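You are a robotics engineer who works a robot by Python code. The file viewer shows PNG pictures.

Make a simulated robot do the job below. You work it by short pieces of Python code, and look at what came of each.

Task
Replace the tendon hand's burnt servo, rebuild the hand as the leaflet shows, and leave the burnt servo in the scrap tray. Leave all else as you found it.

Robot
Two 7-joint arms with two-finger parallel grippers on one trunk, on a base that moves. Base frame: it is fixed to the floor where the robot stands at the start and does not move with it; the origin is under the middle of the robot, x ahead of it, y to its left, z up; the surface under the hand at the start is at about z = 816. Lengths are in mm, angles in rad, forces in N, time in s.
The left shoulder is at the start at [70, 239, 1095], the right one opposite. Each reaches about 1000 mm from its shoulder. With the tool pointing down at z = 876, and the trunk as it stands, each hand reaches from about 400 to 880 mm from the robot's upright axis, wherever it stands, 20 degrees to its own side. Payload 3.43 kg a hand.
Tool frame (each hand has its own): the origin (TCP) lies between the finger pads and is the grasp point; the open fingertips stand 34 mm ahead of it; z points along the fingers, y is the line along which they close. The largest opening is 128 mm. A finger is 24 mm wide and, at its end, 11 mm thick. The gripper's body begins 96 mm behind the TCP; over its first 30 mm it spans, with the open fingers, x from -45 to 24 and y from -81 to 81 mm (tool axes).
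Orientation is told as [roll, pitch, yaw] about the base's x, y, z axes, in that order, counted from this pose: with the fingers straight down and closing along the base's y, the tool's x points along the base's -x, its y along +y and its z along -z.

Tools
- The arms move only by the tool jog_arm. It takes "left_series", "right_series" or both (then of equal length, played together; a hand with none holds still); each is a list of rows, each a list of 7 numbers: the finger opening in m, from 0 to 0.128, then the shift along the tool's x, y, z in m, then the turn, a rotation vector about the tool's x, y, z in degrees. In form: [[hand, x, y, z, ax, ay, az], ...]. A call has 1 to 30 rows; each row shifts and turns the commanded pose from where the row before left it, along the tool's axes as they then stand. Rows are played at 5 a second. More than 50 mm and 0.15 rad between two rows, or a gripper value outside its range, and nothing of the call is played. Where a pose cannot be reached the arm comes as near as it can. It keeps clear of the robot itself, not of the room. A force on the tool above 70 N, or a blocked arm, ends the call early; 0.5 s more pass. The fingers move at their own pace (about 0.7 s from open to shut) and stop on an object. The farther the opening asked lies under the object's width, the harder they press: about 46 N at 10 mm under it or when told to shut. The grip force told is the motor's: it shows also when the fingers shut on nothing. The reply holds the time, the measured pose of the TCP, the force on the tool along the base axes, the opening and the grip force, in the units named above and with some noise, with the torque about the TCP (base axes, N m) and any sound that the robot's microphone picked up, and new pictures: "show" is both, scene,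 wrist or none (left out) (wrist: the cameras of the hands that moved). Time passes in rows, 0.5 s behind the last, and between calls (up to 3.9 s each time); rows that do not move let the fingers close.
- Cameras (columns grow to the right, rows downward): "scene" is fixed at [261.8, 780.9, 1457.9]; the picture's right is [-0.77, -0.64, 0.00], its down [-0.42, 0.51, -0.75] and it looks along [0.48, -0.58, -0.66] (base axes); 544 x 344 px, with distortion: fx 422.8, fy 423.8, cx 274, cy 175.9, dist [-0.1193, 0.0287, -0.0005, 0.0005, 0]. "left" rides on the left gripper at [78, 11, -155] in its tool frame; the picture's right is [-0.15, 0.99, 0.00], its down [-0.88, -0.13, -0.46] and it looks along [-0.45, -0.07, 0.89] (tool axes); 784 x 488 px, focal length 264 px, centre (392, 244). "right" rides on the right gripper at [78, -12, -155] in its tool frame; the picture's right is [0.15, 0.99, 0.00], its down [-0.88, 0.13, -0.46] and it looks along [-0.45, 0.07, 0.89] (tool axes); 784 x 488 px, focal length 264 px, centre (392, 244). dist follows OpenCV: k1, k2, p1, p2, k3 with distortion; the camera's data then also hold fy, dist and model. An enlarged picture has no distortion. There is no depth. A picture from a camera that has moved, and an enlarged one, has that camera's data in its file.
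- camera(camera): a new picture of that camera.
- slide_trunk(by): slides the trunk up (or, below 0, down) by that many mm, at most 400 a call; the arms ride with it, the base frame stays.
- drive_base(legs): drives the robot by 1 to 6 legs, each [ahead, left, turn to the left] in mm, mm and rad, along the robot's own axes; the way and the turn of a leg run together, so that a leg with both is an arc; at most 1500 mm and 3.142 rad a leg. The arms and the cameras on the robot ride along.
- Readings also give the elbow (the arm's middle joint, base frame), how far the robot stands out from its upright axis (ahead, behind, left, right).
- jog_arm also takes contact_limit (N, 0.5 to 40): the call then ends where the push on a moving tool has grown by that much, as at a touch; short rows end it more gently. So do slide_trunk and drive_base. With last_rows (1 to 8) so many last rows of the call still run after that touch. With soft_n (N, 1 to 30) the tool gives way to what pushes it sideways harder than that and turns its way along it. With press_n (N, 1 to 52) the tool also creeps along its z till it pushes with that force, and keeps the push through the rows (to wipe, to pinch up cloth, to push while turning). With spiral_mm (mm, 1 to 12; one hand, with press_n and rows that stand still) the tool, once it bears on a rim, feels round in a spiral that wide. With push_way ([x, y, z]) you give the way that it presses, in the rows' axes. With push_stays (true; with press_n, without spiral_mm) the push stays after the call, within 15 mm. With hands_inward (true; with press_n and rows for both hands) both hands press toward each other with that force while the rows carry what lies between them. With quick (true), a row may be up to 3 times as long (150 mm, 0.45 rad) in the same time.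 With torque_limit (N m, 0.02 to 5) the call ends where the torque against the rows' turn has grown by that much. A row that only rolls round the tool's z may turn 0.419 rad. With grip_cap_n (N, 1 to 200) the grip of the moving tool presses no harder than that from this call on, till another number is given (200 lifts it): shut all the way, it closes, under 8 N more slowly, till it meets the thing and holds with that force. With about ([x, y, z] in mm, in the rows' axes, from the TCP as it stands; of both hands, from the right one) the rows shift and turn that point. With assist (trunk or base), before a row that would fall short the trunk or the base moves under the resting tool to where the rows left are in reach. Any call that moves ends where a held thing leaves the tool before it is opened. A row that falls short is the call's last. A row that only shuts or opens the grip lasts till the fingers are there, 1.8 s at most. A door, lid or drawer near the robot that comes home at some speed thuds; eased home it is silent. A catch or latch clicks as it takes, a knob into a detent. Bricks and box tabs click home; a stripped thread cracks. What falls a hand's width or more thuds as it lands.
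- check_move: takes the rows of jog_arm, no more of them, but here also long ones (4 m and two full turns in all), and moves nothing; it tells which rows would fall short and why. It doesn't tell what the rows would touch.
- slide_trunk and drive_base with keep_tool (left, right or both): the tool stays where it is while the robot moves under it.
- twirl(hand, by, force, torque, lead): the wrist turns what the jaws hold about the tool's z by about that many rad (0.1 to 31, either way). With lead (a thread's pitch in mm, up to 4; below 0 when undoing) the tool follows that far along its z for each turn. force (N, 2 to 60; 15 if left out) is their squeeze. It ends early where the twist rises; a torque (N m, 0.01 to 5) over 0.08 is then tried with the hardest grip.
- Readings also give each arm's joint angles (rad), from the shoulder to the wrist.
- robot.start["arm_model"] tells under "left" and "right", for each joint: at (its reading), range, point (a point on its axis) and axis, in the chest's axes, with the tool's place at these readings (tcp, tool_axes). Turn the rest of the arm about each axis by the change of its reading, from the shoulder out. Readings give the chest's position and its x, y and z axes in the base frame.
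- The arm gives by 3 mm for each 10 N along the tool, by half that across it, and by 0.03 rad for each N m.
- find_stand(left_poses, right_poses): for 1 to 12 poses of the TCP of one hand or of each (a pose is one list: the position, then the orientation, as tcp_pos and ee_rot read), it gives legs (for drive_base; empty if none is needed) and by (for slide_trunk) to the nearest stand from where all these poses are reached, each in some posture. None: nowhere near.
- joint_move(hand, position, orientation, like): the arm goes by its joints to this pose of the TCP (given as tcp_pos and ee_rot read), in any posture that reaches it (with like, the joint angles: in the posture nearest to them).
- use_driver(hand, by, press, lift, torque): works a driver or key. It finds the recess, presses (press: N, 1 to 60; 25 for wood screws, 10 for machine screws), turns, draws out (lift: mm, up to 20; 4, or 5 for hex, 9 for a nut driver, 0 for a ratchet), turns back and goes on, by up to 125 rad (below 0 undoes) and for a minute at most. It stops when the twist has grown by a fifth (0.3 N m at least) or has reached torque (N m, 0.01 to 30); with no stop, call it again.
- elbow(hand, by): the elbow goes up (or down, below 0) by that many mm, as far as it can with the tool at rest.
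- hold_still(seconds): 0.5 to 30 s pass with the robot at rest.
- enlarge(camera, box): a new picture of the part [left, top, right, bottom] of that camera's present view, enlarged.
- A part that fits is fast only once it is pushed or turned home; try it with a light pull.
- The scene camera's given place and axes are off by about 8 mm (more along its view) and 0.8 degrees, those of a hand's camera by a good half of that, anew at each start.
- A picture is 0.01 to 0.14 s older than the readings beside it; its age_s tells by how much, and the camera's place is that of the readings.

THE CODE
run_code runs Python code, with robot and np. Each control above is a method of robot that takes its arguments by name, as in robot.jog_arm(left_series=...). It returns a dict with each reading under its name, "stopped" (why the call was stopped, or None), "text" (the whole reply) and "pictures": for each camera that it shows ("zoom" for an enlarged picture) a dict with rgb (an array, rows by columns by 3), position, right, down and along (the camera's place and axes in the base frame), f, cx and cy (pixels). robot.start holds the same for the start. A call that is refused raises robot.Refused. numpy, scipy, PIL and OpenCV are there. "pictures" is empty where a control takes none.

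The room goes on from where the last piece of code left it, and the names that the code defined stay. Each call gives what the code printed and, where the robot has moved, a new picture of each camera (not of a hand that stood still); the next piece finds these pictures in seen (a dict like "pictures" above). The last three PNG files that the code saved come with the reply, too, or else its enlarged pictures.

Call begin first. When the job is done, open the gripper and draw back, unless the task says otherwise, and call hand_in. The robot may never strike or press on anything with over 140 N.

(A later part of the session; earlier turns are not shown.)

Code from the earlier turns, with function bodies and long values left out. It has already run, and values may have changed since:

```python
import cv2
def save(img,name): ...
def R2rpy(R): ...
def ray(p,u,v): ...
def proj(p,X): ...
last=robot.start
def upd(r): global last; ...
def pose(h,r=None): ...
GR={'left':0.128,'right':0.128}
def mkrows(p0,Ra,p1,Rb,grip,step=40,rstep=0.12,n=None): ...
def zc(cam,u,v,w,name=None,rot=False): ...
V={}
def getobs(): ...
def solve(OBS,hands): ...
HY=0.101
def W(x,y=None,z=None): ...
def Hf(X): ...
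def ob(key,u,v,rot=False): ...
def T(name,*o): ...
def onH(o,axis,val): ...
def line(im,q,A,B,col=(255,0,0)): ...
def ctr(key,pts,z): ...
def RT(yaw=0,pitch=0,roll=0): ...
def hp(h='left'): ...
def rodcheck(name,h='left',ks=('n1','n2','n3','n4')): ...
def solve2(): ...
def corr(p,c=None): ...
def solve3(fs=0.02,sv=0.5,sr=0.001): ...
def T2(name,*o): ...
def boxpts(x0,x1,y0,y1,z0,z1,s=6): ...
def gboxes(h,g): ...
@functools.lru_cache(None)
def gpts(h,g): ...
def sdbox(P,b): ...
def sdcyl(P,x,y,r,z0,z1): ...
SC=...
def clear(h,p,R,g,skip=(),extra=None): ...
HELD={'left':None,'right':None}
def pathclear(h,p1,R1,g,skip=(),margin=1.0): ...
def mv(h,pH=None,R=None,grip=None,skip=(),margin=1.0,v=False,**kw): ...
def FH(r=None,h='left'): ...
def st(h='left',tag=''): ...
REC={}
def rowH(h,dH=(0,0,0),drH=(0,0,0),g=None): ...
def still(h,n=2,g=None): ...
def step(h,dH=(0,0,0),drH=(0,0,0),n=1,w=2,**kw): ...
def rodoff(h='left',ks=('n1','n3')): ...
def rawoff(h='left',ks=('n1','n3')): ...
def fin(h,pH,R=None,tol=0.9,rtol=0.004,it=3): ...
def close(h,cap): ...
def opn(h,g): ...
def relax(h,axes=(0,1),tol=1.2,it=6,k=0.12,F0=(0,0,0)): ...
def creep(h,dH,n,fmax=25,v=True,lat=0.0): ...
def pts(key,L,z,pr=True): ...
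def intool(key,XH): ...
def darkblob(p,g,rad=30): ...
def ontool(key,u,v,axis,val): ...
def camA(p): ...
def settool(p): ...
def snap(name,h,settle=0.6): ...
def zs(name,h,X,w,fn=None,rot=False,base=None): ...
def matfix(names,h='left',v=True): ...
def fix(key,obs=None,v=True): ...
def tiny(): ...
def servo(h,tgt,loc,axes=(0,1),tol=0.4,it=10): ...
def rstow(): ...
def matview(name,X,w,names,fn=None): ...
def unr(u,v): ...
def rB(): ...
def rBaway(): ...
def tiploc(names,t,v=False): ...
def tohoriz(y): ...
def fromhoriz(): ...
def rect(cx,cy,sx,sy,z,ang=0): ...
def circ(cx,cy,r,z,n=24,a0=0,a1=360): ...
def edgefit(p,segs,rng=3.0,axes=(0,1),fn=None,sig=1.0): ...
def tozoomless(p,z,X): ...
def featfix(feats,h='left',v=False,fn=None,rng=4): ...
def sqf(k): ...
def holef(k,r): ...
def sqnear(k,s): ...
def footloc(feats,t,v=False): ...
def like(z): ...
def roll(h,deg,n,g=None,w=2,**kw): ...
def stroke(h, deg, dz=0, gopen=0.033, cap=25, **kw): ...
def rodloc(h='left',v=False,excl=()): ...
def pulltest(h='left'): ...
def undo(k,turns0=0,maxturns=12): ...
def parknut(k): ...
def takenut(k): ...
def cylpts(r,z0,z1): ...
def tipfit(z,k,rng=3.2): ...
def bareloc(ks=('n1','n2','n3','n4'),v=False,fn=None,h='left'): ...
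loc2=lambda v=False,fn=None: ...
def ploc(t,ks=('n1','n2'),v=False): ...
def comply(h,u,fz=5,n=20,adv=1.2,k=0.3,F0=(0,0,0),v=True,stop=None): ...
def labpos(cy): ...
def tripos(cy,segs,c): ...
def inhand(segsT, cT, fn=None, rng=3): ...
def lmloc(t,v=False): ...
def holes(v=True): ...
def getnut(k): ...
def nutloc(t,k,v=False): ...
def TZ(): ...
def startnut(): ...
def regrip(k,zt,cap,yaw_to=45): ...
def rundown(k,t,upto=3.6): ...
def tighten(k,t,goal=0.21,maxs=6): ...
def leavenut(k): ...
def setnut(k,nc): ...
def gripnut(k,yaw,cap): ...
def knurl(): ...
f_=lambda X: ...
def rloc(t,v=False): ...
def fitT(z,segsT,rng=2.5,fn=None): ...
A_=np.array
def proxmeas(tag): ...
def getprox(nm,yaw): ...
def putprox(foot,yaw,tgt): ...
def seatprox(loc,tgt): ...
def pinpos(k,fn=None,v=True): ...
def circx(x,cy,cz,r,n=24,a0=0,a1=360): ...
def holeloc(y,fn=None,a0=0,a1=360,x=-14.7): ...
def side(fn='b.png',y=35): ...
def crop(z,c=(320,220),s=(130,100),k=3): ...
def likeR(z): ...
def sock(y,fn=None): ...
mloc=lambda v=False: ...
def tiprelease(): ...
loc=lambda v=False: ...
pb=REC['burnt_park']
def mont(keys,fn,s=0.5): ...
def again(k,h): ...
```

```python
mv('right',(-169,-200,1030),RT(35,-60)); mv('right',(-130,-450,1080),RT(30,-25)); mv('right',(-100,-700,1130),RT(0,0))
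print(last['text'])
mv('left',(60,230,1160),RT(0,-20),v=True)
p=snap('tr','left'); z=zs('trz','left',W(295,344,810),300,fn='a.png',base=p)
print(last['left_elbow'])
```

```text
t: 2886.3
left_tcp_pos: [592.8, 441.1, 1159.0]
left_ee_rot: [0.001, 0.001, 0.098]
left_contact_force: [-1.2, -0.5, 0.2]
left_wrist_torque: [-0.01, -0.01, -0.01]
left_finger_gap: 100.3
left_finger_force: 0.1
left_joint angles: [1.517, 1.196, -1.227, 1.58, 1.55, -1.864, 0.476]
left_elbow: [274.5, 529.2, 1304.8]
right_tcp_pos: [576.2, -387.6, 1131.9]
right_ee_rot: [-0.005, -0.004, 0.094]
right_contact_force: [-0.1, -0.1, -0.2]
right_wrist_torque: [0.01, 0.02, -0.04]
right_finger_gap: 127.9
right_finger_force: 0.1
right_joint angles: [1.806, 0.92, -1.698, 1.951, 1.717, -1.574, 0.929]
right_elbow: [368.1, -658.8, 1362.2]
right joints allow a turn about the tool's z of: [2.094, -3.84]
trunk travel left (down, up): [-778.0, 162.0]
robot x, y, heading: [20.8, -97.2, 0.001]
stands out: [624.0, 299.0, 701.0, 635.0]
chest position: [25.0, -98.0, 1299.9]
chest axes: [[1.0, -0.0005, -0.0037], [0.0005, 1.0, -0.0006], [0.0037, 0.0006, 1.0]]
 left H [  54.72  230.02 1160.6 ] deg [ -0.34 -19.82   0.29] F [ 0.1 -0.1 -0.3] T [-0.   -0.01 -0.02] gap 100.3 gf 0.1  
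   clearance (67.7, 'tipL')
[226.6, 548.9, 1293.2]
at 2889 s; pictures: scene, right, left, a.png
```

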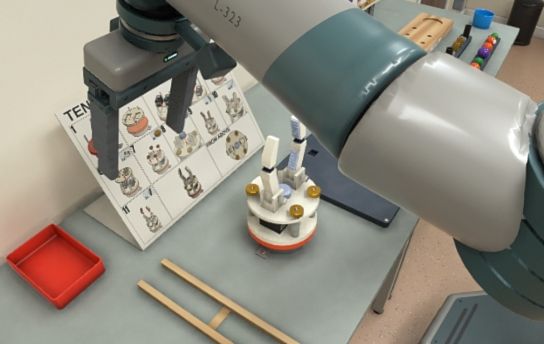

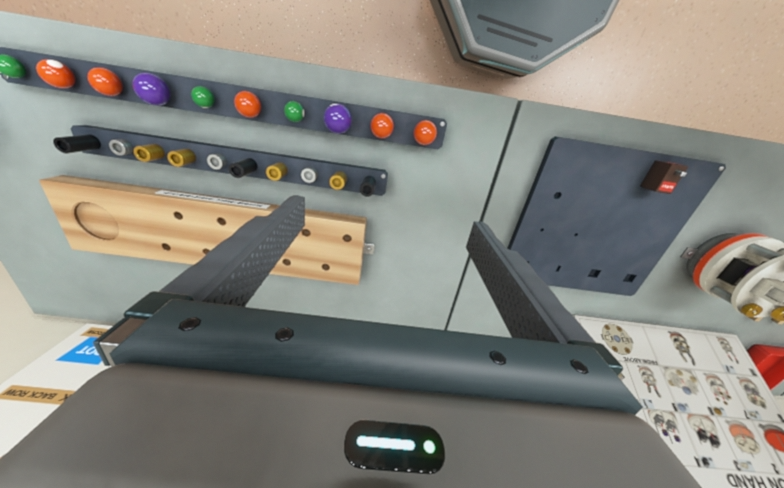

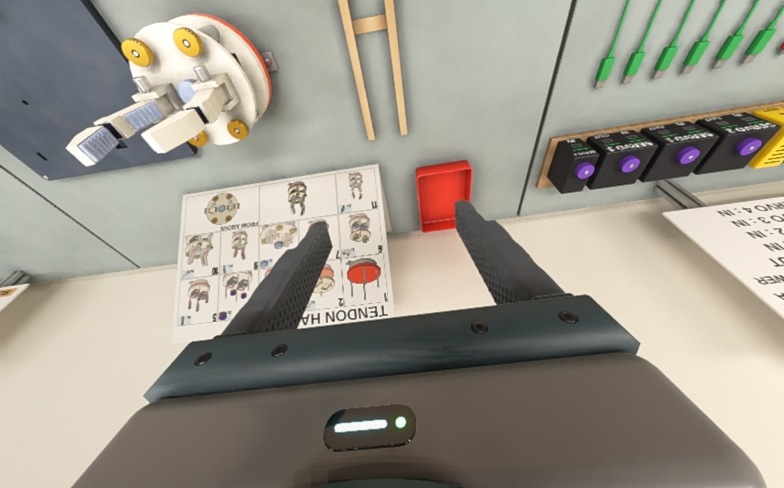

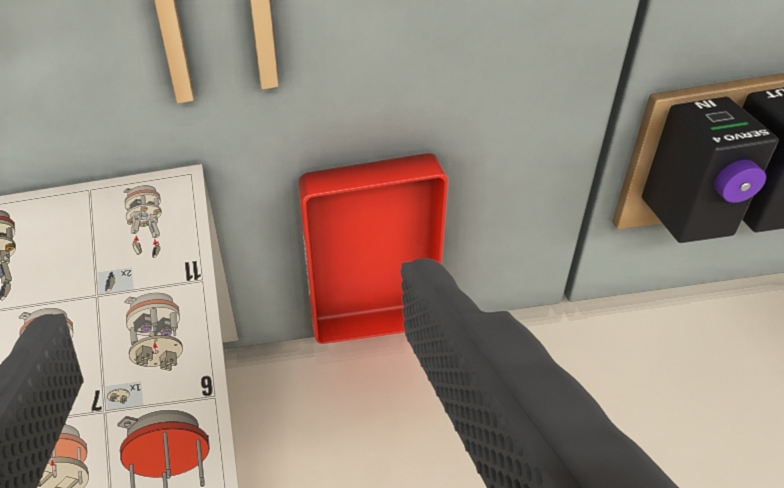

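```python
print('bottom front edge on table',[onH(('trz',u,v),2,802).round(1) for u,v in ((302,175),(437,154))])
for zz in (825,830,835,840): print(zz,[onH(('trz',u,v),2,zz).round(1) for u,v in ((301,198),(447,175),(316,344))])
print('table back edge',[onH(('trz',u,v),2,802).round(1) for u,v in ((240,348),(566,301),(780,274))])
print('leaflet foot',[onH(('trz',u,v),2,802).round(1) for u,v in ((202,165),(238,340))])
print('leaflet top-left', [onH(('tr',394,316),1,yy).round(1) for yy in (205,215,225)])
sc=robot.camera(camera='scene')['pictures']['scene']; print({k:v for k,v in sc.items() if k!='rgb'})
z=zc('scene',70,262,150,'b.png'); V['trs']=z; print({k:v for k,v in z.items() if k!='rgb'})
```

```text
bottom front edge on table [array([218.1, 274. , 802. ]), array([218.2, 379.3, 802. ])]
825 [array([223.8, 270.2, 825. ]), array([223.3, 381.5, 825. ]), array([383.1, 271.7, 825. ])]
830 [array([220.6, 269.9, 830. ]), array([220.1, 380. , 830. ]), array([378.2, 271.4, 830. ])]
835 [array([217.3, 269.6, 835. ]), array([216.8, 378.5, 835. ]), array([373.2, 271.1, 835. ])]
840 [array([214.1, 269.3, 840. ]), array([213.6, 377. , 840. ]), array([368.2, 270.7, 840. ])]
table back edge [array([397.1, 198.7, 802. ]), array([394.6, 511.4, 802. ]), array([398. , 706.4, 802. ])]
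leaflet foot [array([196.1, 198.2, 802. ]), array([386. , 198.4, 802. ])]
leaflet top-left [array([ 262.8,  205. , 1103. ]), array([ 174.2,  215. , 1150.7]), array([  85.7,  225. , 1198.5])]
{'position': array([ 261.8,  780.9, 1457.9]), 'right': array([-0.77 , -0.637,  0.   ]), 'down': array([-0.423,  0.511, -0.748]), 'along': array([ 0.477, -0.576, -0.663]), 'f': 422.8, 'cx': 274.0, 'cy': 175.9, 'fy': 423.8, 'dist': array([-0.119,  0.029, -0.001,  0.001,  0.   ]), 'model': 'radial', 'age_s': 0.035}
{'position': array([ 261.8,  780.9, 1457.9]), 'right': array([-0.77 , -0.637,  0.   ]), 'down': array([-0.423,  0.511, -0.748]), 'along': array([ 0.477, -0.576, -0.663]), 'f': 1380.7, 'cx': 953.7, 'cy': -123.1, 'age_s': 0.035}
at 2889 s; pictures: b.png
```

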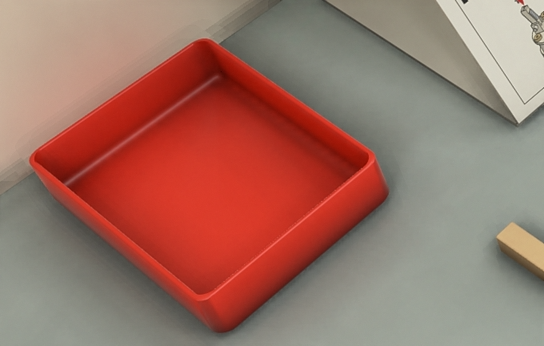

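```python
SC['wall']=('b',(394,600,-1500,1500,700,2500)); SC['leaflet2']=('b',(225,400,-205,210,900,1110))
SC['trayF']=('b',(215,220,268,381,800,836)); SC['trayB']=('b',(370,376,268,381,800,836)); SC['trayR']=('b',(215,376,268,273,800,836)); SC['trayL']=('b',(215,376,376,381,800,836))
SC['rig']=('b',(215,400,525,1100,800,900))
for yaw in (0,20):
    P=[list(W(275,325,zz))+[0,0,HY+np.radians(yaw)] for zz in (850,900,980)]
    print(robot.find_stand(left_poses=[[float(v) for v in p] for p in P])['text'])
mv('left',(-60,120,1160),RT(0,0)); mv('left',(-120,-200,1140),RT(0,0),grip=0.046); mv('left',(-139,-244.5,930),RT(0,0),v=True); fin('left',(-139,-244.5,915),RT(0,0),rtol=0.003); st()
p=snap('o','left'); z=zs('t','left',W(-139,-245,845),160,fn='a.png',base=p)
```

```text
legs: [[225.0, 300.0, 0.0]]
by: 0.0
legs: [[225.0, 300.0, 0.0]]
by: 0.0
 left H [-138.62 -244.6   930.2 ] deg [ 0.06 -0.23  0.  ] F [0.4 0.3 0.7] T [ 0.03 -0.01  0.01] gap 45.7 gf 0.1  
   clearance (32.9, 'burntp')
 left H [-140.71 -243.38  915.2 ] deg [ 0.06 -0.11 -0.46] F [-0.1  0.1  0.3] T [-0.01  0.    0.01] gap 45.7 gf 0.0
at 2898 s; pictures: scene, left, a.png
```

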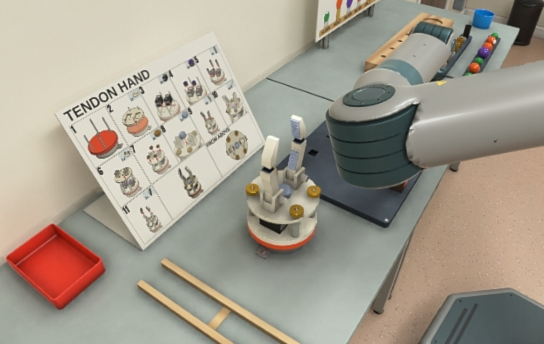

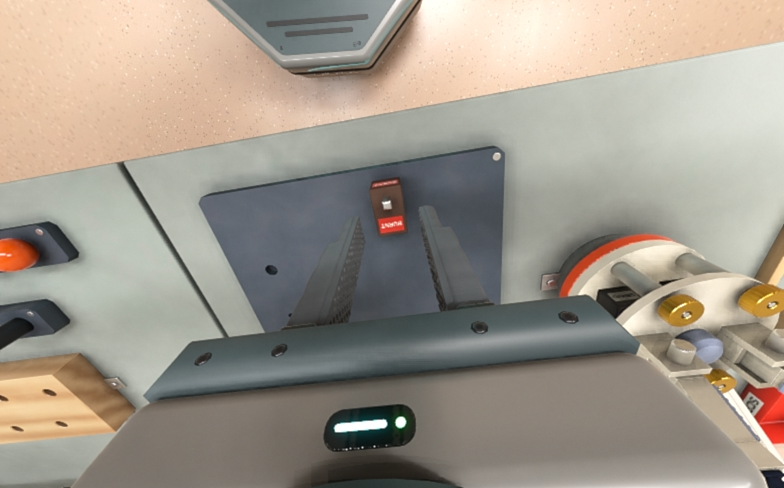

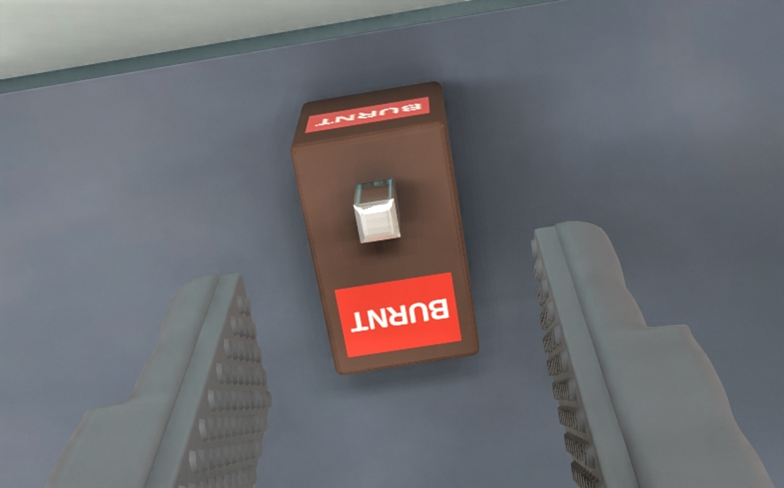

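```python
mv('left',(-139,-244.7,865),RT(0,0),contact_limit=3,skip=('burntp',)); st()
close('left',35); st(); relax('left',(0,1),tol=1.2,k=0.2)
step('left',(0,0,10),w=3); step('left',(0,0,50),n=2,w=3); st(); del SC['burntp']
HELD['left']=boxpts(-23,23,-14,14,0,50)
mv('left',(-139,-230,1060),RT(0,0)); mv('left',(-130,-100,1150),RT(0,0)); mv('left',(-120,120,1130),RT(0,0),v=True)
upd(robot.hold_still(seconds=1)); st(); print(last['left_elbow'],last['stands out'])
```

```text
left H [-139.8  -244.28  864.3 ] deg [ 0.17  0.17 -0.06] F [0.4 0.2 1.1] T [-0.01 -0.02  0.  ] gap 45.7 gf 0.1  
 left H [-138.18 -246.15  864.1 ] deg [0.23 0.34 0.06] F [ 0.1 -0.2 -0.4] T [-0.01 -0.01  0.03] gap 27.6 gf 32.2  
relaxed 0 left H [-138.18 -246.15  864.1 ] deg [0.23 0.34 0.06] F [ 0.1 -0.2 -0.4] T [-0.01 -0.01  0.03] gap 27.6 gf 32.2  
 left H [-139.32 -247.54  924.4 ] deg [0.23 0.34 0.11] F [-0.6  0.3 -0.1] T [0.   0.   0.01] gap 27.6 gf 31.7  
 left H [-120.2   121.71 1131.5 ] deg [-0.06  0.    0.06] F [ 0.6 -0.7 -0.6] T [-0.01 -0.01  0.  ] gap 27.6 gf 32.3  
   clearance (93.9, 'tipL')
 left H [-120.3   121.72 1131.6 ] deg [-0.06  0.    0.06] F [-0.1 -0.2 -0.6] T [ 0.01 -0.02  0.02] gap 27.6 gf 31.6  
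[165.2, 563.1, 1304.1] [610.0, 299.0, 736.0, 634.0]
at 2913 s; pictures: scene, left
```

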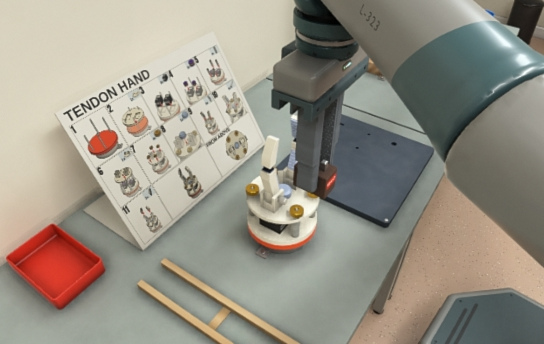

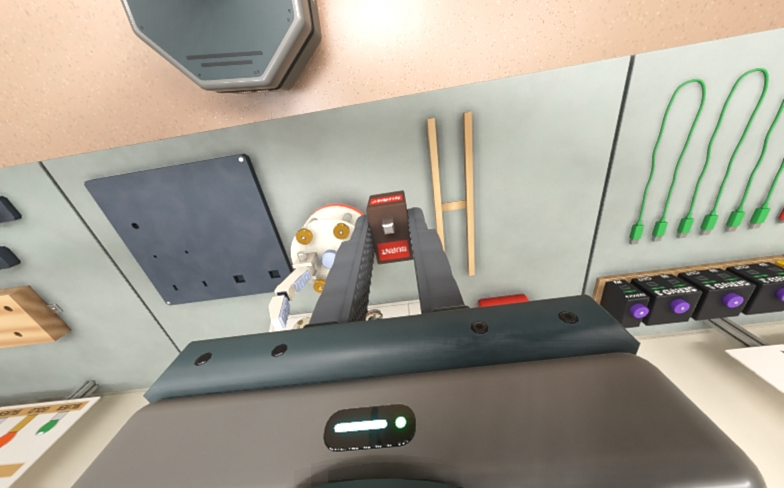

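```python
mv('left',(-200,150,1080),RT(50,-25),v=True); mv('left',(-230,170,1080),RT(85,-45),v=True)
p=snap('fl','left'); im=p['rgb'].copy(); q=corr(p)
for (a,b) in [((-240,200,0),(-240,720,0)),((-240,720,0),(360,720,0)),((360,720,0),(360,200,0))]:
    line(im,q,A_(a,float),A_(b,float))
print(proj(q,A_([262,781,1458.])))
save(im[::-1,::-1],'a.png')
```

```text
left H [-200.99  149.7  1079.6 ] deg [ -0.4  -24.81  49.79] F [-0.8 -0.1 -0.1] T [-0.02 -0.02 -0.04] gap 27.6 gf 32.3  
   clearance (109.1, 'tipL')
 left H [-228.84  170.41 1078.8 ] deg [ -0.11 -45.32  85.08] F [-0.1 -0.6 -0.5] T [-0.04  0.    0.  ] gap 27.6 gf 31.3  
   clearance (166.0, 'tipL')
[515.634 570.12 ]
at 2921 s; pictures: scene, left, a.png
```

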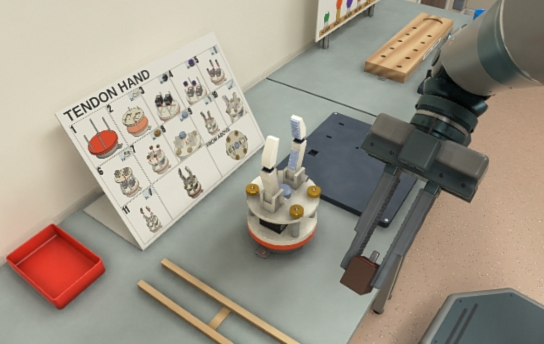

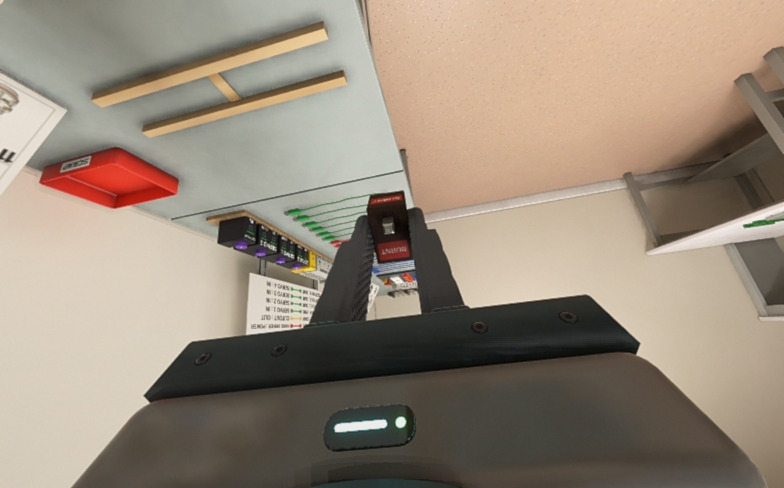

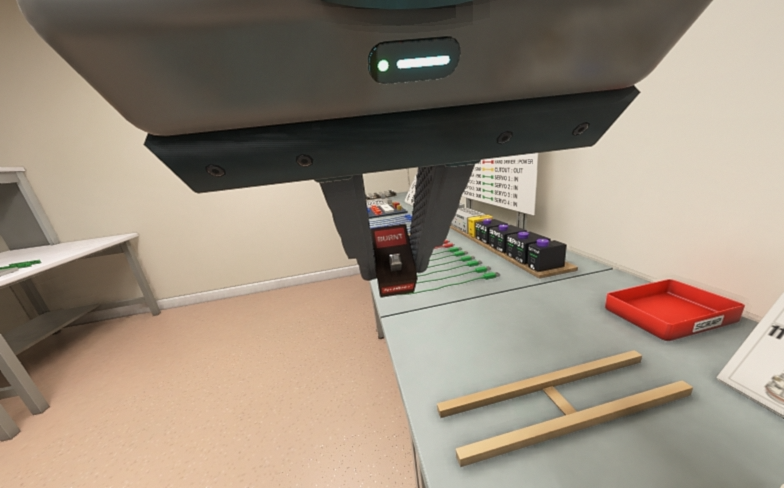

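```python
mv('left',(-200,170,1080),RT(40,-15)); mv('left',(-130,190,1090),RT(0,0),v=True)
mv('right',(-170,-780,1220),RT(0,0),v=True)
upd(robot.slide_trunk(by=-80)); st('left'); st('right'); print(last['left_elbow'],last['right_elbow'],last['chest position'],last['stands out'])
r=robot.drive_base(legs=[[0,500,0]],contact_limit=10); upd(r); print(r['text']); st('left'); st('right')
```

```text
left H [-128.14  187.14 1090.1 ] deg [-0.17 -0.34 -0.06] F [-0.3 -0.6  0.2] T [ 0.01 -0.01 -0.04] gap 27.6 gf 31.7  
   clearance (152.4, 'tipL')
 right H [-171.56 -776.89 1223.2 ] deg [ 0.11 -0.29 -0.29] F [0.  0.  0.1] T [ 0.05 -0.01 -0.02] gap 127.9 gf 0.1  
   clearance (299.9, 'table')
 left H [-129.08  186.74 1010.7 ] deg [-0.17 -0.23 -0.06] F [-0.6  0.4 -0.5] T [-0.   -0.02 -0.02] gap 27.6 gf 31.9  
 right H [-170.24 -776.72 1145.4 ] deg [-0.06 -0.11  0.17] F [-0.1 -0.2 -0.3] T [ 0.01 -0.01 -0.03] gap 127.9 gf 0.0  
[139.4, 542.9, 1354.6] [285.5, -709.4, 1302.9] [23.7, -98.1, 1218.8] [549.0, 299.0, 722.0, 686.0]
t: 2938.6
left_tcp_pos: [454.8, 996.4, 1010.5]
left_ee_rot: [-0.005, -0.001, 0.103]
left_contact_force: [0.9, -0.3, 0.3]
left_wrist_torque: [-0.01, 0.0, -0.02]
left_finger_gap: 27.6
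left_finger_force: 32.3
left_joint angles: [-0.106, 1.915, -0.154, 1.885, 1.833, -1.22, 0.36]
left_elbow: [135.7, 1044.2, 1353.6]
right_tcp_pos: [515.1, 33.6, 1143.2]
right_ee_rot: [0.002, -0.001, 0.107]
right_contact_force: [0.3, 1.0, 0.0]
right_wrist_torque: [0.0, 0.02, 0.01]
right_finger_gap: 127.9
right_finger_force: 0.1
right_joint angles: [1.976, 1.126, -1.618, 2.016, 1.866, -1.777, 0.81]
right_elbow: [287.7, -204.7, 1303.8]
trunk travel left (down, up): [-700.0, 240.0]
robot x, y, heading: [14.1, 403.0, 0.005]
stands out: [549.0, 299.0, 722.0, 685.0]
chest position: [21.6, 402.9, 1219.6]
chest axes: [[1.0, 0.0031, -0.0028], [-0.0031, 1.0, -0.001], [0.0028, 0.001, 1.0]]
 left H [ -81.13  686.65 1010.5 ] deg [-0.29 -0.06  0.11] F [ 0.9 -0.4  0.3] T [-0.01  0.   -0.02] gap 27.6 gf 32.3  
 right H [-118.22 -277.32 1143.2 ] deg [ 0.11 -0.06  0.34] F [0.4 1.  0. ] T [0.   0.02 0.01] gap 127.9 gf 0.1
at 2939 s; pictures: scene, right, left
```

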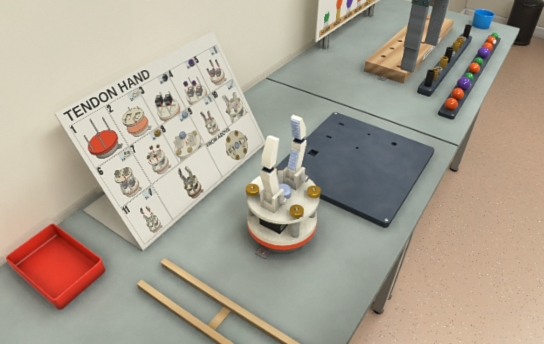

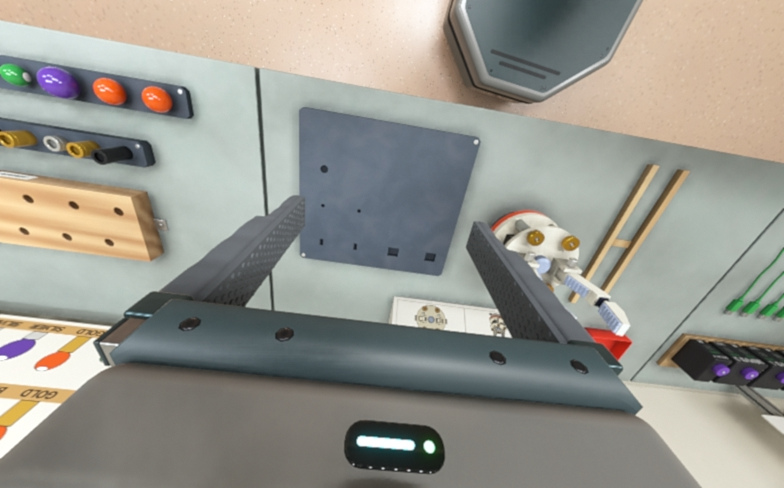

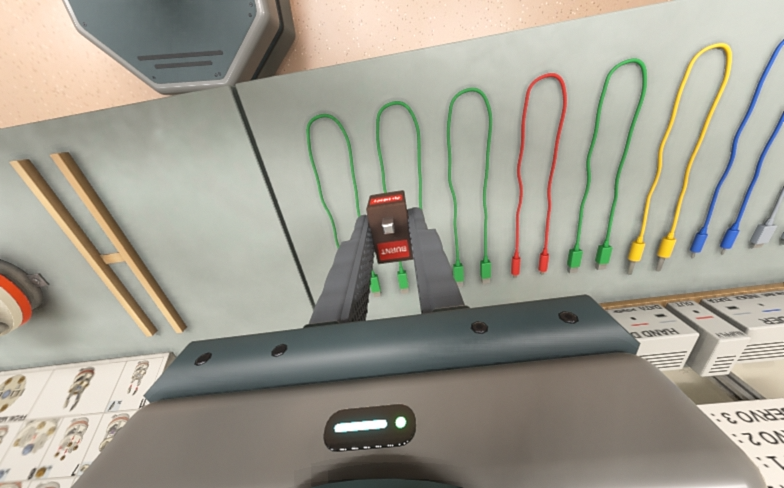

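```python
mv('left',(20,420,1010),RT(0,0),v=True); print(last['left_elbow'])
p0,Ra=pose('left')
for xx in (265,280,295):
    rows=mkrows(p0,Ra,W(xx,325,960),RT(0,0),GR['left'],n=8)+mkrows(W(xx,325,960),RT(0,0),W(xx,325,848),RT(0,0),GR['left'],n=4)
    print(xx,robot.check_move(left_series=rows)['text'])
```

```text
left H [  23.53  422.15 1008.3 ] deg [0.23 0.06 0.17] F [0.5 0.2 0. ] T [-0.02 -0.01  0.  ] gap 27.6 gf 32.2  
   clearance (154.0, 'table')
[350.7, 913.3, 1420.1]
265 left hand would fall short: row 5, 6, 7, 8, 9, 10, 11, 12 (row 5: joint 1, 2 at its end (1 is at the shoulder); short by 30.0 mm and 0.0 rad; another posture of the arm reaches the last pose; with assist the robot looks for a place from which the rows are in reach)
280 left hand would fall short: row 5, 6, 7, 8, 9, 10, 11, 12 (row 5: joint 1, 2 at its end (1 is at the shoulder); short by 37.0 mm and 0.0 rad; another posture of the arm reaches the last pose; with assist the robot looks for a place from which the rows are in reach)
295 left hand would fall short: row 4, 5, 6, 7, 8, 9, 10, 11, 12 (row 4: joint 1, 2 at its end (1 is at the shoulder); short by 8.0 mm and 0.0 rad; no clear posture reaches the last pose from here; it does with the base 100.0 mm ahead and 0.0 to the left; it does with the tool turned by [0.052, -0.524, 0.0] rad about the base axes; with assist the robot looks for a place from which the rows are in reach)
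at 2942 s; pictures: scene, left
```

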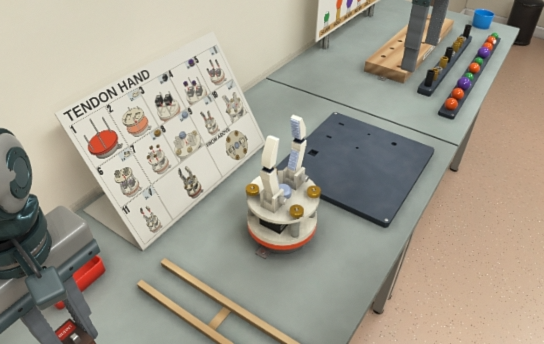

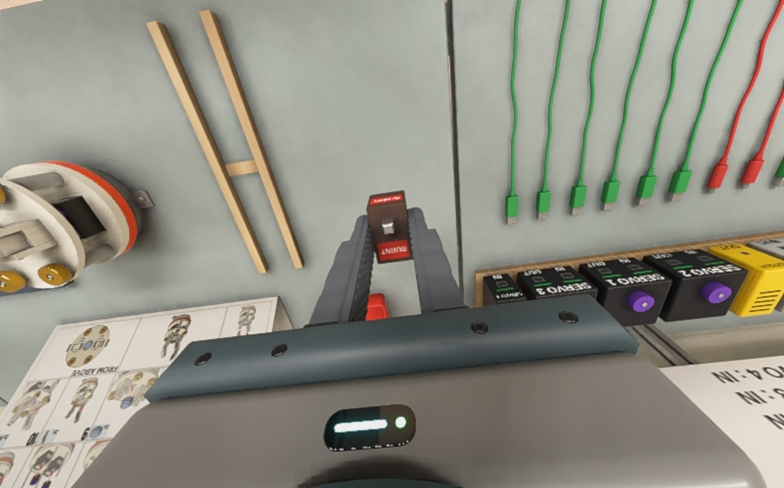

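```python
print(last['left_joint angles'],[j['range'] for j in robot.start['arm_model']['left']['joints']] if 'joints' in robot.start['arm_model']['left'] else robot.start['arm_model']['left'])
r=robot.elbow(hand='left',by=-180); upd(r); print(r['text']); st()
def chk(xs=(265,280,295)):
    p0,Ra=pose('left')
    for xx in xs:
        rows=mkrows(p0,Ra,W(xx,325,960),RT(0,0),GR['left'],n=8)+mkrows(W(xx,325,960),RT(0,0),W(xx,325,848),RT(0,0),GR['left'],n=4)
        print(xx,robot.check_move(left_series=rows)['text'])
chk()
```

```text
[-0.826, 2.419, 0.513, 1.897, 2.0, -0.977, 0.845] {'at': [0.04852, 1.62368, 0.56409, 2.23856, 2.02057, -2.00119, 0.78103], 'range': [[-1.15192, 2.96706], [-0.40143, 2.56563], [-2.56563, 2.56563], [0.03491, 2.51327], [-2.86234, 2.86234], [-2.00713, 2.00713], [-3.00197, 3.00197]], 'point': [[66.4, 160.8, 1.0], [66.4, 236.9, 1.1], [66.0, 365.2, 8.2], [91.8, 663.7, 43.6], [177.5, 619.6, 101.7], [324.6, 472.7, 197.6], [324.9, 472.9, 142.6]], 'axis': [[0.0, -1.0, -0.0023], [0.9987, -0.0001, 0.0517], [0.0027, -0.9985, -0.0551], [0.5776, 0.0466, -0.815], [-0.6426, 0.6416, -0.4188], [-0.7045, -0.7097, -0.0063], [-0.0056, -0.0033, 1.0]], 'slides': [False, False, False, False, False, False, False], 'tcp': [325.9, 473.5, -38.4], 'tool_axes': [[-1.0, 0.0006, -0.0056], [0.0006, 1.0, 0.0033], [0.0056, 0.0033, -1.0]]}
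t: 2943.0
left_tcp_pos: [585.6, 744.2, 1008.2]
left_ee_rot: [0.004, 0.001, 0.104]
left_contact_force: [0.0, -0.3, -0.6]
left_wrist_torque: [-0.02, -0.02, -0.02]
left_finger_gap: 27.6
left_finger_force: 31.6
left_joint angles: [-1.134, 2.201, 1.042, 1.897, 1.758, -1.337, 0.967]
left_elbow: [343.5, 971.8, 1319.8]
left hand out of reach, approached as far as the arm can: row 1
right_tcp_pos: [515.5, 32.2, 1143.8]
right_ee_rot: [0.003, -0.001, 0.107]
right_contact_force: [-0.2, 1.1, 0.1]
right_wrist_torque: [0.01, 0.02, 0.0]
right_finger_gap: 127.9
right_finger_force: 0.1
right_joint angles: [1.981, 1.127, -1.616, 2.016, 1.869, -1.782, 0.812]
right_elbow: [286.4, -207.6, 1301.2]
trunk travel left (down, up): [-700.0, 240.0]
robot x, y, heading: [14.2, 402.9, 0.005]
stands out: [623.0, 299.0, 653.0, 687.0]
chest position: [22.5, 403.7, 1217.1]
chest axes: [[1.0, 0.0032, -0.0037], [-0.0032, 1.0, 0.0], [0.0037, 0.0, 1.0]]
 left H [  23.57  422.55 1008.2 ] deg [0.23 0.06 0.17] F [-0.  -0.3 -0.6] T [-0.02 -0.02 -0.02] gap 27.6 gf 31.6  
265 left hand would fall short: row 5, 6, 7, 8, 9, 10, 11, 12 (row 5: joint 1, 2 at its end (1 is at the shoulder); short by 30.0 mm and 0.0 rad; another posture of the arm reaches the last pose; with assist the robot looks for a place from which the rows are in reach)
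280 left hand would fall short: row 5, 6, 7, 8, 9, 10, 11, 12 (row 5: joint 1, 2 at its end (1 is at the shoulder); short by 37.0 mm and 0.0 rad; another posture of the arm reaches the last pose; with assist the robot looks for a place from which the rows are in reach)
295 left hand would fall short: row 4, 5, 6, 7, 8, 9, 10, 11, 12 (row 4: joint 1, 2 at its end (1 is at the shoulder); short by 8.0 mm and 0.0 rad; no clear posture reaches the last pose from here; it does with the base 100.0 mm ahead and 0.0 to the left; it does with the tool turned by [0.052, -0.524, 0.0] rad about the base axes; with assist the robot looks for a place from which the rows are in reach)
at 2943 s; pictures: scene
```

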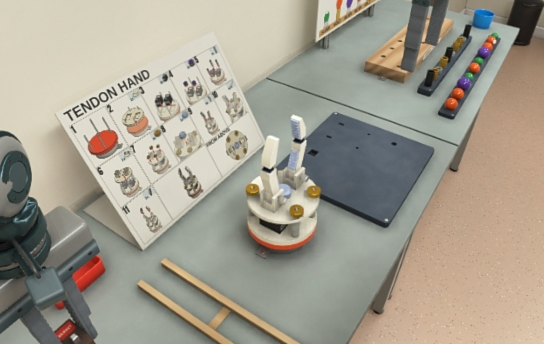

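```python
mv('left',(-120,660,1050),RT(0,0),v=True); print(last['left_joint angles'],last['left_elbow'])
try:
    r=robot.joint_move(hand='left',position=[float(v) for v in W(-50,600,1050)],orientation=[0.0,0.0,float(HY)],like=[1.45,1.15,-1.3,1.8,1.55,-1.85,0.5]); upd(r); print(r['text'])
except robot.Refused as e: print('refused',e)
st(); chk()
```

```text
left H [-121.15  657.74 1050.2 ] deg [ 0.   -0.06 -0.11] F [-0.1 -0.5 -1.2] T [-0.03 -0.02  0.  ] gap 27.6 gf 31.4  
   clearance (153.9, 'table')
[-0.459, 1.506, 0.716, 2.037, 1.634, -1.822, 0.534] [104.9, 1071.9, 1200.0]
t: 2951.8
left_tcp_pos: [494.1, 913.3, 1049.1]
left_ee_rot: [0.003, -0.003, 0.104]
left_contact_force: [-1.1, 0.2, 0.2]
left_wrist_torque: [0.01, -0.01, 0.02]
left_finger_gap: 27.6
left_finger_force: 32.0
left_joint angles: [1.333, 1.388, -1.119, 1.953, 1.606, -1.787, 0.66]
left_elbow: [195.3, 1058.4, 1215.9]
right_tcp_pos: [516.3, 32.9, 1144.8]
right_ee_rot: [0.002, -0.001, 0.107]
right_contact_force: [-0.4, -0.7, -0.6]
right_wrist_torque: [-0.03, 0.0, 0.0]
right_finger_gap: 127.9
right_finger_force: 0.0
right_joint angles: [1.97, 1.131, -1.625, 2.023, 1.859, -1.768, 0.812]
right_elbow: [289.0, -209.5, 1305.7]
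trunk travel left (down, up): [-700.0, 240.0]
robot x, y, heading: [14.2, 402.9, 0.005]
stands out: [549.0, 299.0, 731.0, 687.0]
chest position: [22.9, 401.9, 1224.9]
chest axes: [[1.0, 0.0031, -0.003], [-0.0031, 1.0, -0.0004], [0.0029, 0.0004, 1.0]]
 left H [ -50.41  600.01 1049.1 ] deg [ 0.17 -0.17  0.17] F [-1.1  0.3  0.2] T [ 0.01 -0.01  0.02] gap 27.6 gf 32.0  
265 every row is in reach
280 left hand would fall short: row 12 (row 12: the arm is stretched; short by 20.0 mm and 0.0 rad; the last pose is in reach with the trunk moved by -50.0 mm; with assist the robot looks for a place from which the rows are in reach)
295 left hand would fall short: row 8, 9, 10, 11, 12 (row 8: the arm is stretched; short by 10.0 mm and 0.0 rad; no clear posture reaches the last pose from here; it does with the base 100.0 mm ahead and 0.0 to the left; it does with the tool turned by [0.052, -0.524, 0.0] rad about the base axes; with assist the robot looks for a place from which the rows are in reach)
at 2952 s; pictures: scene, left
```

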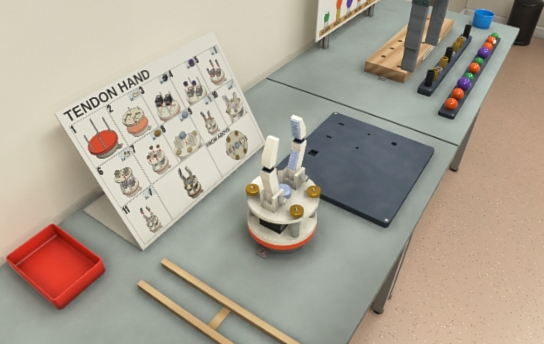

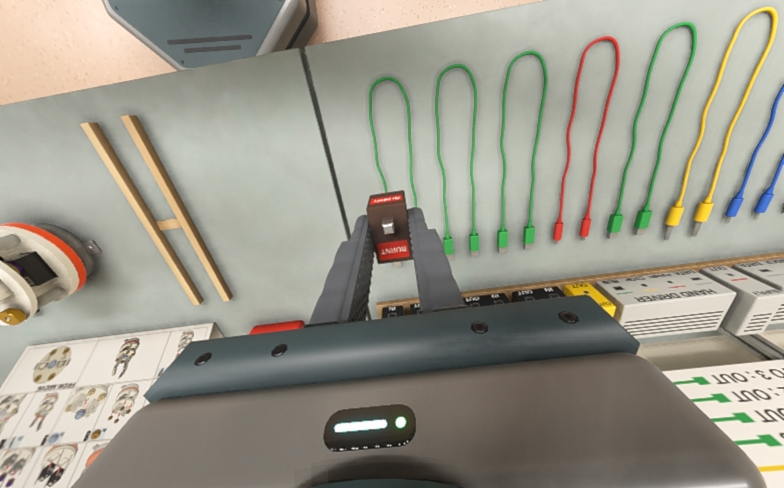

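```python
r=robot.drive_base(legs=[[45,0,0]],contact_limit=10); upd(r); print(r['stopped'],last['robot x, y, heading']); chk()
mv('left',(120,380,1000),RT(0,0),v=True); print(last['left_elbow'])
mv('left',(230,340,960),RT(0,0),v=True); print(last['left_elbow'],last['left_joint angles'])
p=snap('tr2','left'); z=zs('tr2z','left',W(295,325,820),300,fn='a.png',base=p)
```

```text
None [64.1, 398.9, 0.01]
265 every row is in reach
280 every row is in reach
295 every row is in reach
 left H [ 121.73  378.52 1000.1 ] deg [ 0.17 -0.17  0.17] F [ 0.3  0.2 -1.1] T [-0.01 -0.03  0.02] gap 27.6 gf 31.6  
   clearance (107.3, 'leaflet2')
[443.7, 936.3, 1167.3]
 left H [229.55 338.55 956.8 ] deg [0.06 0.11 0.11] F [ 0.1  0.3 -0.6] T [ 0.02 -0.02  0.  ] gap 27.6 gf 31.8  
   clearance (49.0, 'leaflet2')
[502.9, 848.6, 1157.8] [1.372, 0.576, -1.258, 1.237, 1.344, -1.703, 0.719]
at 2958 s; pictures: scene, right, left, a.png
```

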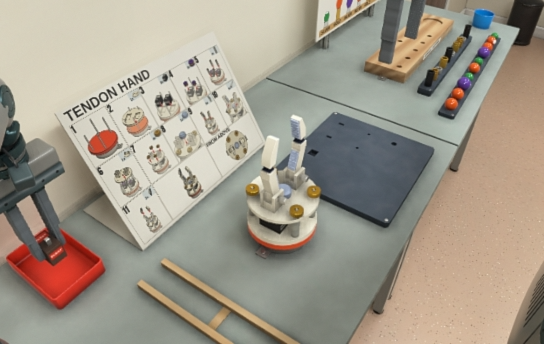

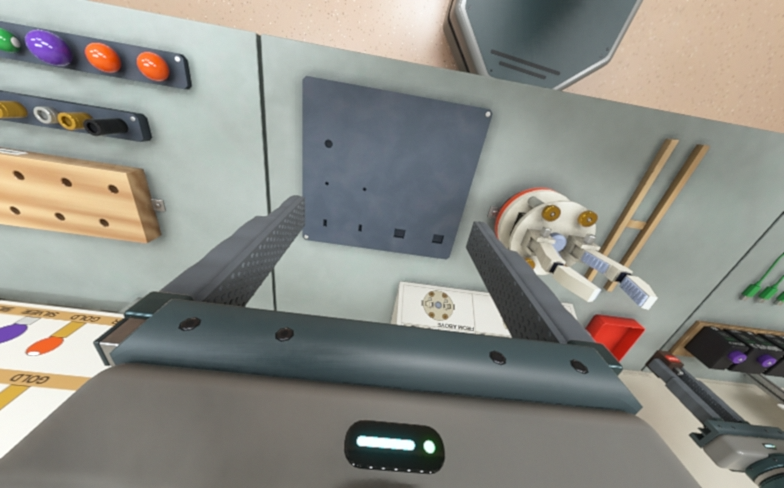

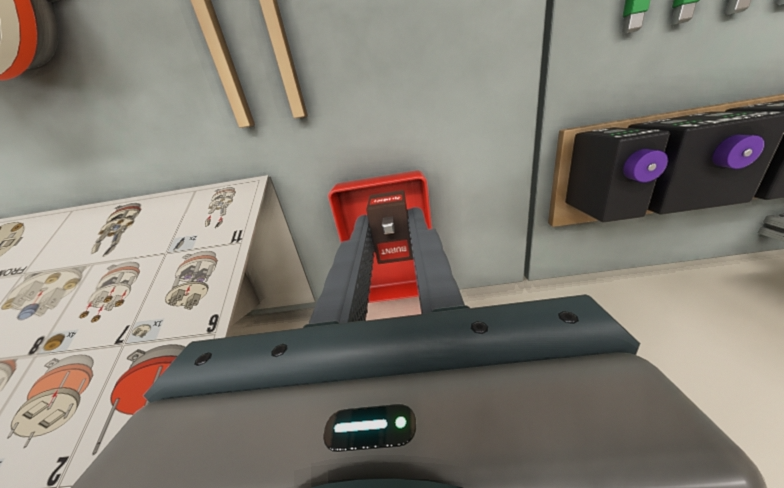

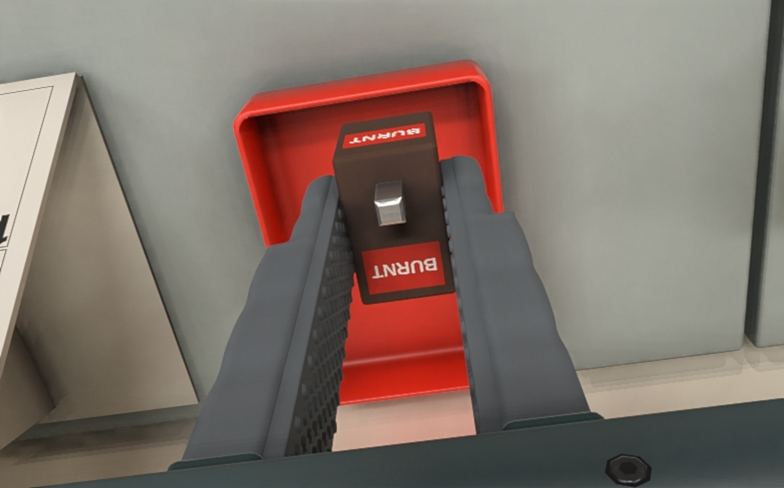

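```python
print([onH(('tr2z',u,v),2,834).round(1) for u,v in ((232,114),(493,77),(400,397))])
mv('left',(282,329,930),RT(0,0),v=True)
mv('left',(282,329,868),RT(0,0),contact_limit=3,v=True)
z=zs('t','left',W(285,325,820),300,fn='a.png')
```

```text
[array([215.6, 269.4, 834. ]), array([217.1, 379.6, 834. ]), array([373.9, 316.4, 834. ])]
 left H [282.02 329.61 931.  ] deg [ 0.23  0.17 -0.4 ] F [-0.  -1.2 -0.1] T [-0.01  0.   -0.01] gap 27.6 gf 31.7  
   clearance (38.0, 'leaflet2')
 left H [280.31 329.59 868.1 ] deg [-0.11  0.11  0.11] F [ 0.5  0.6 -0.6] T [ 0.02 -0.02 -0.02] gap 27.6 gf 31.8  
   clearance (12.0, 'table')
at 2963 s; pictures: scene, left, a.png
```

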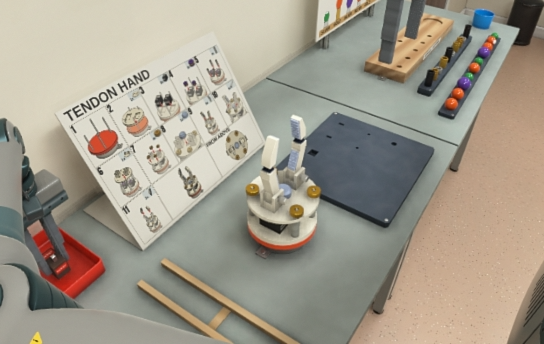

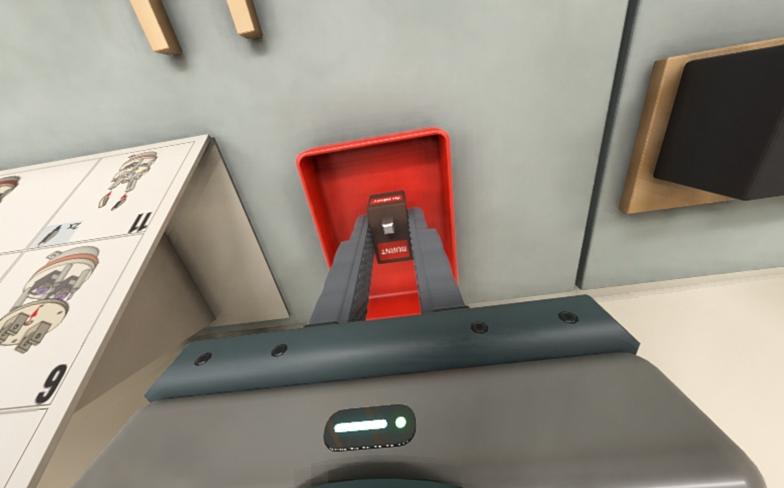

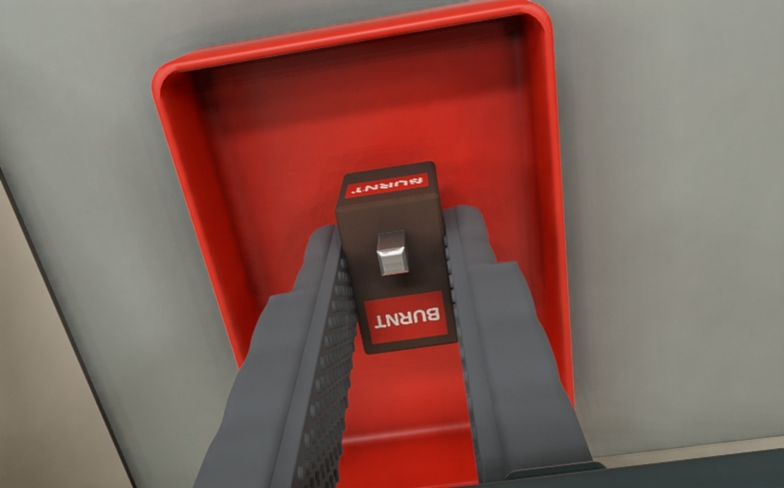

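```python
comply('left',(0,0,-1),fz=3,n=24,adv=1.5,k=0.2,F0=(0,0,-0.6)); st(); tiny()
```

```text
[281.16 328.09 868.1 ] [0.  0.  0.1]  
[280.56 329.16 866.2 ] [-0.1  0.1  0.1]  
[280.67 330.25 866.3 ] [0.3 0.3 0. ]  
[280.62 328.75 864.2 ] [ 0.1  0.1 -0.3]  
[280.61 328.65 864.2 ] [0.3 0.2 0.3]  
[279.99 329.42 863.1 ] [ 0.1 -0.6 -0.4]  
[279.53 329.87 863.1 ] [ 0.2  0.5 -0.3]  
[280.69 328.44 862.3 ] [0.  0.1 0.2]  
[280.91 329.62 861.3 ] [-0.1  0.3 -0.2]  
[280.9  328.52 859.1 ] [-0.5 -0.3  0.3]  
[280.97 328.21 858.9 ] [ 0.   0.1 -0.2]  
[281.24 328.89 858.6 ] [0.2 0.4 0.1]  
[279.53 329.87 856.2 ] [0.1 0.5 0. ]  
[281.04 328.91 857.6 ] [0.4 0.2 0.2]  
[281.32 327.67 855.9 ] [-0.4 -0.2  0.7]  
[281.25 327.98 855.1 ] [0.2 0.2 0. ]  
[281.17 328.19 853.6 ] [0.1 0.  0.1]  
[280.18 328.39 851.9 ] [ 0.1  0.1 -0.1]  
[279.63 328.85 852.9 ] [-0.3 -0.  -0.4]  
[279.68 328.34 852.6 ] [-0.  -0.2  0.2]  
[280.35 328.07 850.1 ] [-0.1  0.2  1.6]  
[280.84 327.92 850.1 ] [-1.   0.1  3.2]  
[280.74 327.93 850.1 ] [ 1.  -0.   3.2]  
 left H [280.74 327.93 850.1 ] deg [-0.06  0.11  0.11] F [ 1.  -0.   2.6] T [ 0.01 -0.    0.01] gap 27.6 gf 32.0
at 2979 s; pictures: scene, left, z.png
```

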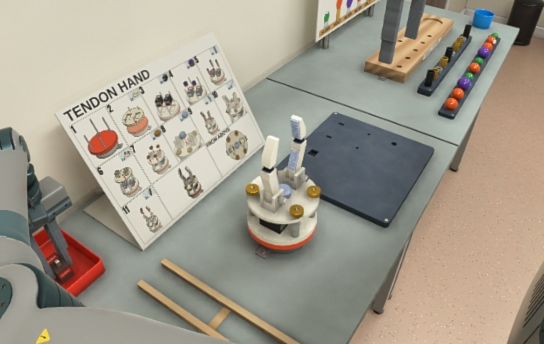

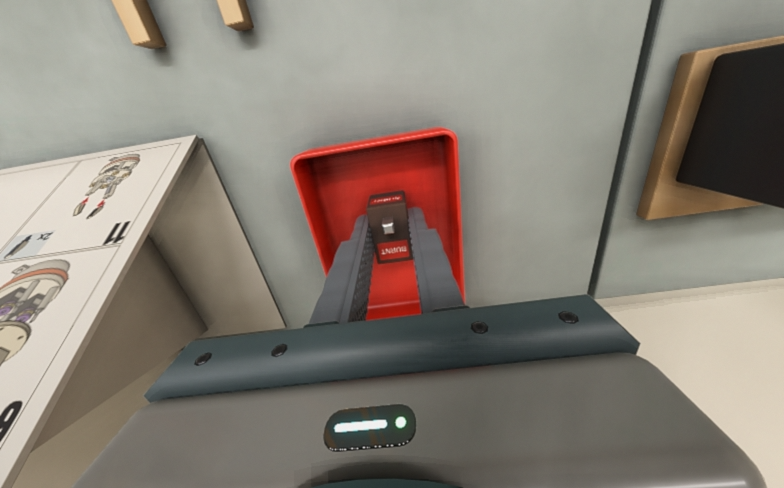

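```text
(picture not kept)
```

```python
opn('left',0.044); HELD['left']=None; st()
step('left',(0,0,90),n=4,w=3,contact_limit=4); st()
SC['burntT']=('b',(256,305,313,343,800,850))
mv('left',(180,370,1000),RT(0,0),v=True)
p=snap('tr3','left'); z=zs('tr3z','left',W(285,325,820),220,fn='a.png',base=p)
```

```text
left H [279.58 329.36 850.  ] deg [-0.06  0.11  0.11] F [0.2 0.1 0.7] T [ 0.    0.04 -0.03] gap 44.7 gf 0.0  
 left H [280.82 327.72 940.  ] deg [-0.06  0.11  0.11] F [-0.1 -0.7  0.4] T [-0.02 -0.03  0.02] gap 44.7 gf 0.1  
 left H [178.24 368.78 998.4 ] deg [-0.23 -0.11  0.11] F [-0.5 -0.1  0.2] T [-0.04  0.01 -0.01] gap 44.7 gf 0.2  
   clearance (41.0, 'leaflet2')
at 2987 s; pictures: scene, left, a.png
```

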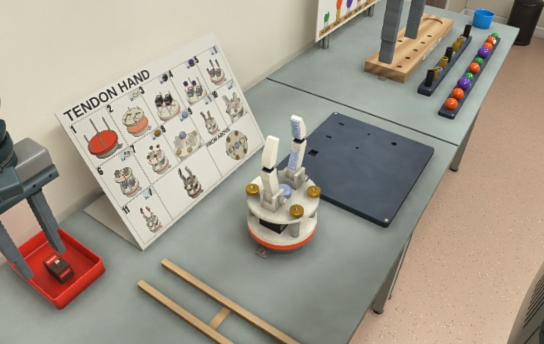

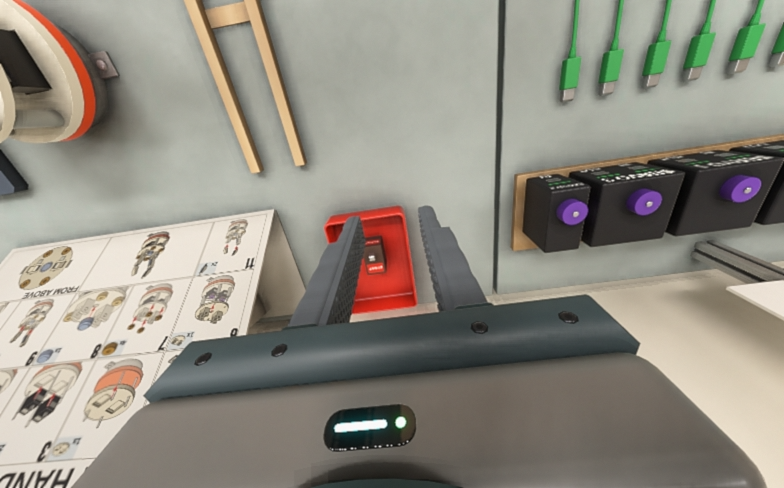

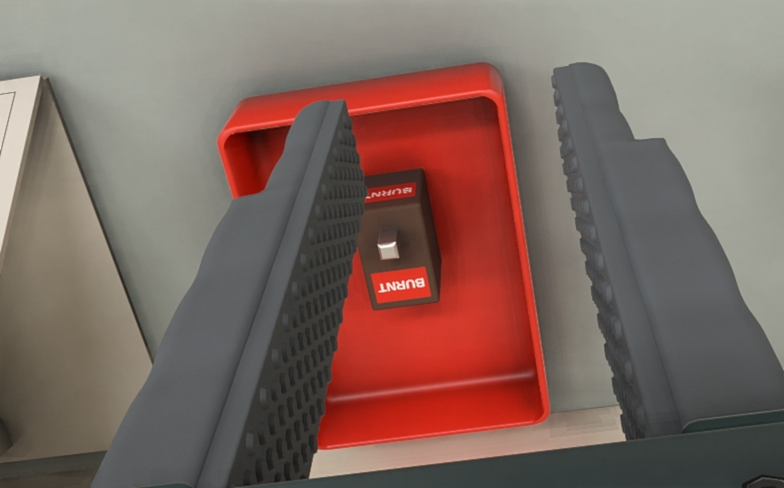

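```python
mv('left',(-20,520,1060),RT(0,0),grip=0.128); mv('left',(-70,600,1080),RT(0,0),v=True)
upd(robot.hold_still(seconds=1.0)); st('left'); st('right')
s0=robot.start['pictures']['scene']['rgb']; s1=robot.camera(camera='scene')['pictures']['scene']['rgb']
save(cv2.resize(np.hstack([s0,s1]),None,fx=1.5,fy=1.5,interpolation=cv2.INTER_CUBIC),'a.png')
d=np.abs(cv2.GaussianBlur(s0,(0,0),1).astype(int)-cv2.GaussianBlur(s1,(0,0),1).astype(int)).max(2); save(cv2.resize(np.clip(d*4,0,255).astype(np.uint8),None,fx=1.5,fy=1.5),'b.png')
z=zc('scene',215,175,280,'c.png')
```

```text
left H [ -68.19  599.2  1079.7 ] deg [-0.29  0.4   0.06] F [ 0.8 -0.3 -0.8] T [ 0.    0.01 -0.03] gap 127.9 gf 0.0  
   clearance (223.5, 'table')
 left H [ -68.5   600.03 1078.9 ] deg [-0.06  0.46  0.17] F [-0.  -0.   0.3] T [0.   0.01 0.02] gap 127.9 gf 0.1  
 right H [ -73.98 -283.11 1145.  ] deg [ 0.11 -0.06  0.34] F [ 0.   0.1 -0.4] T [ 0.    0.   -0.01] gap 127.9 gf 0.1
at 2991 s; pictures: scene, left, a.png, b.png, c.png
```

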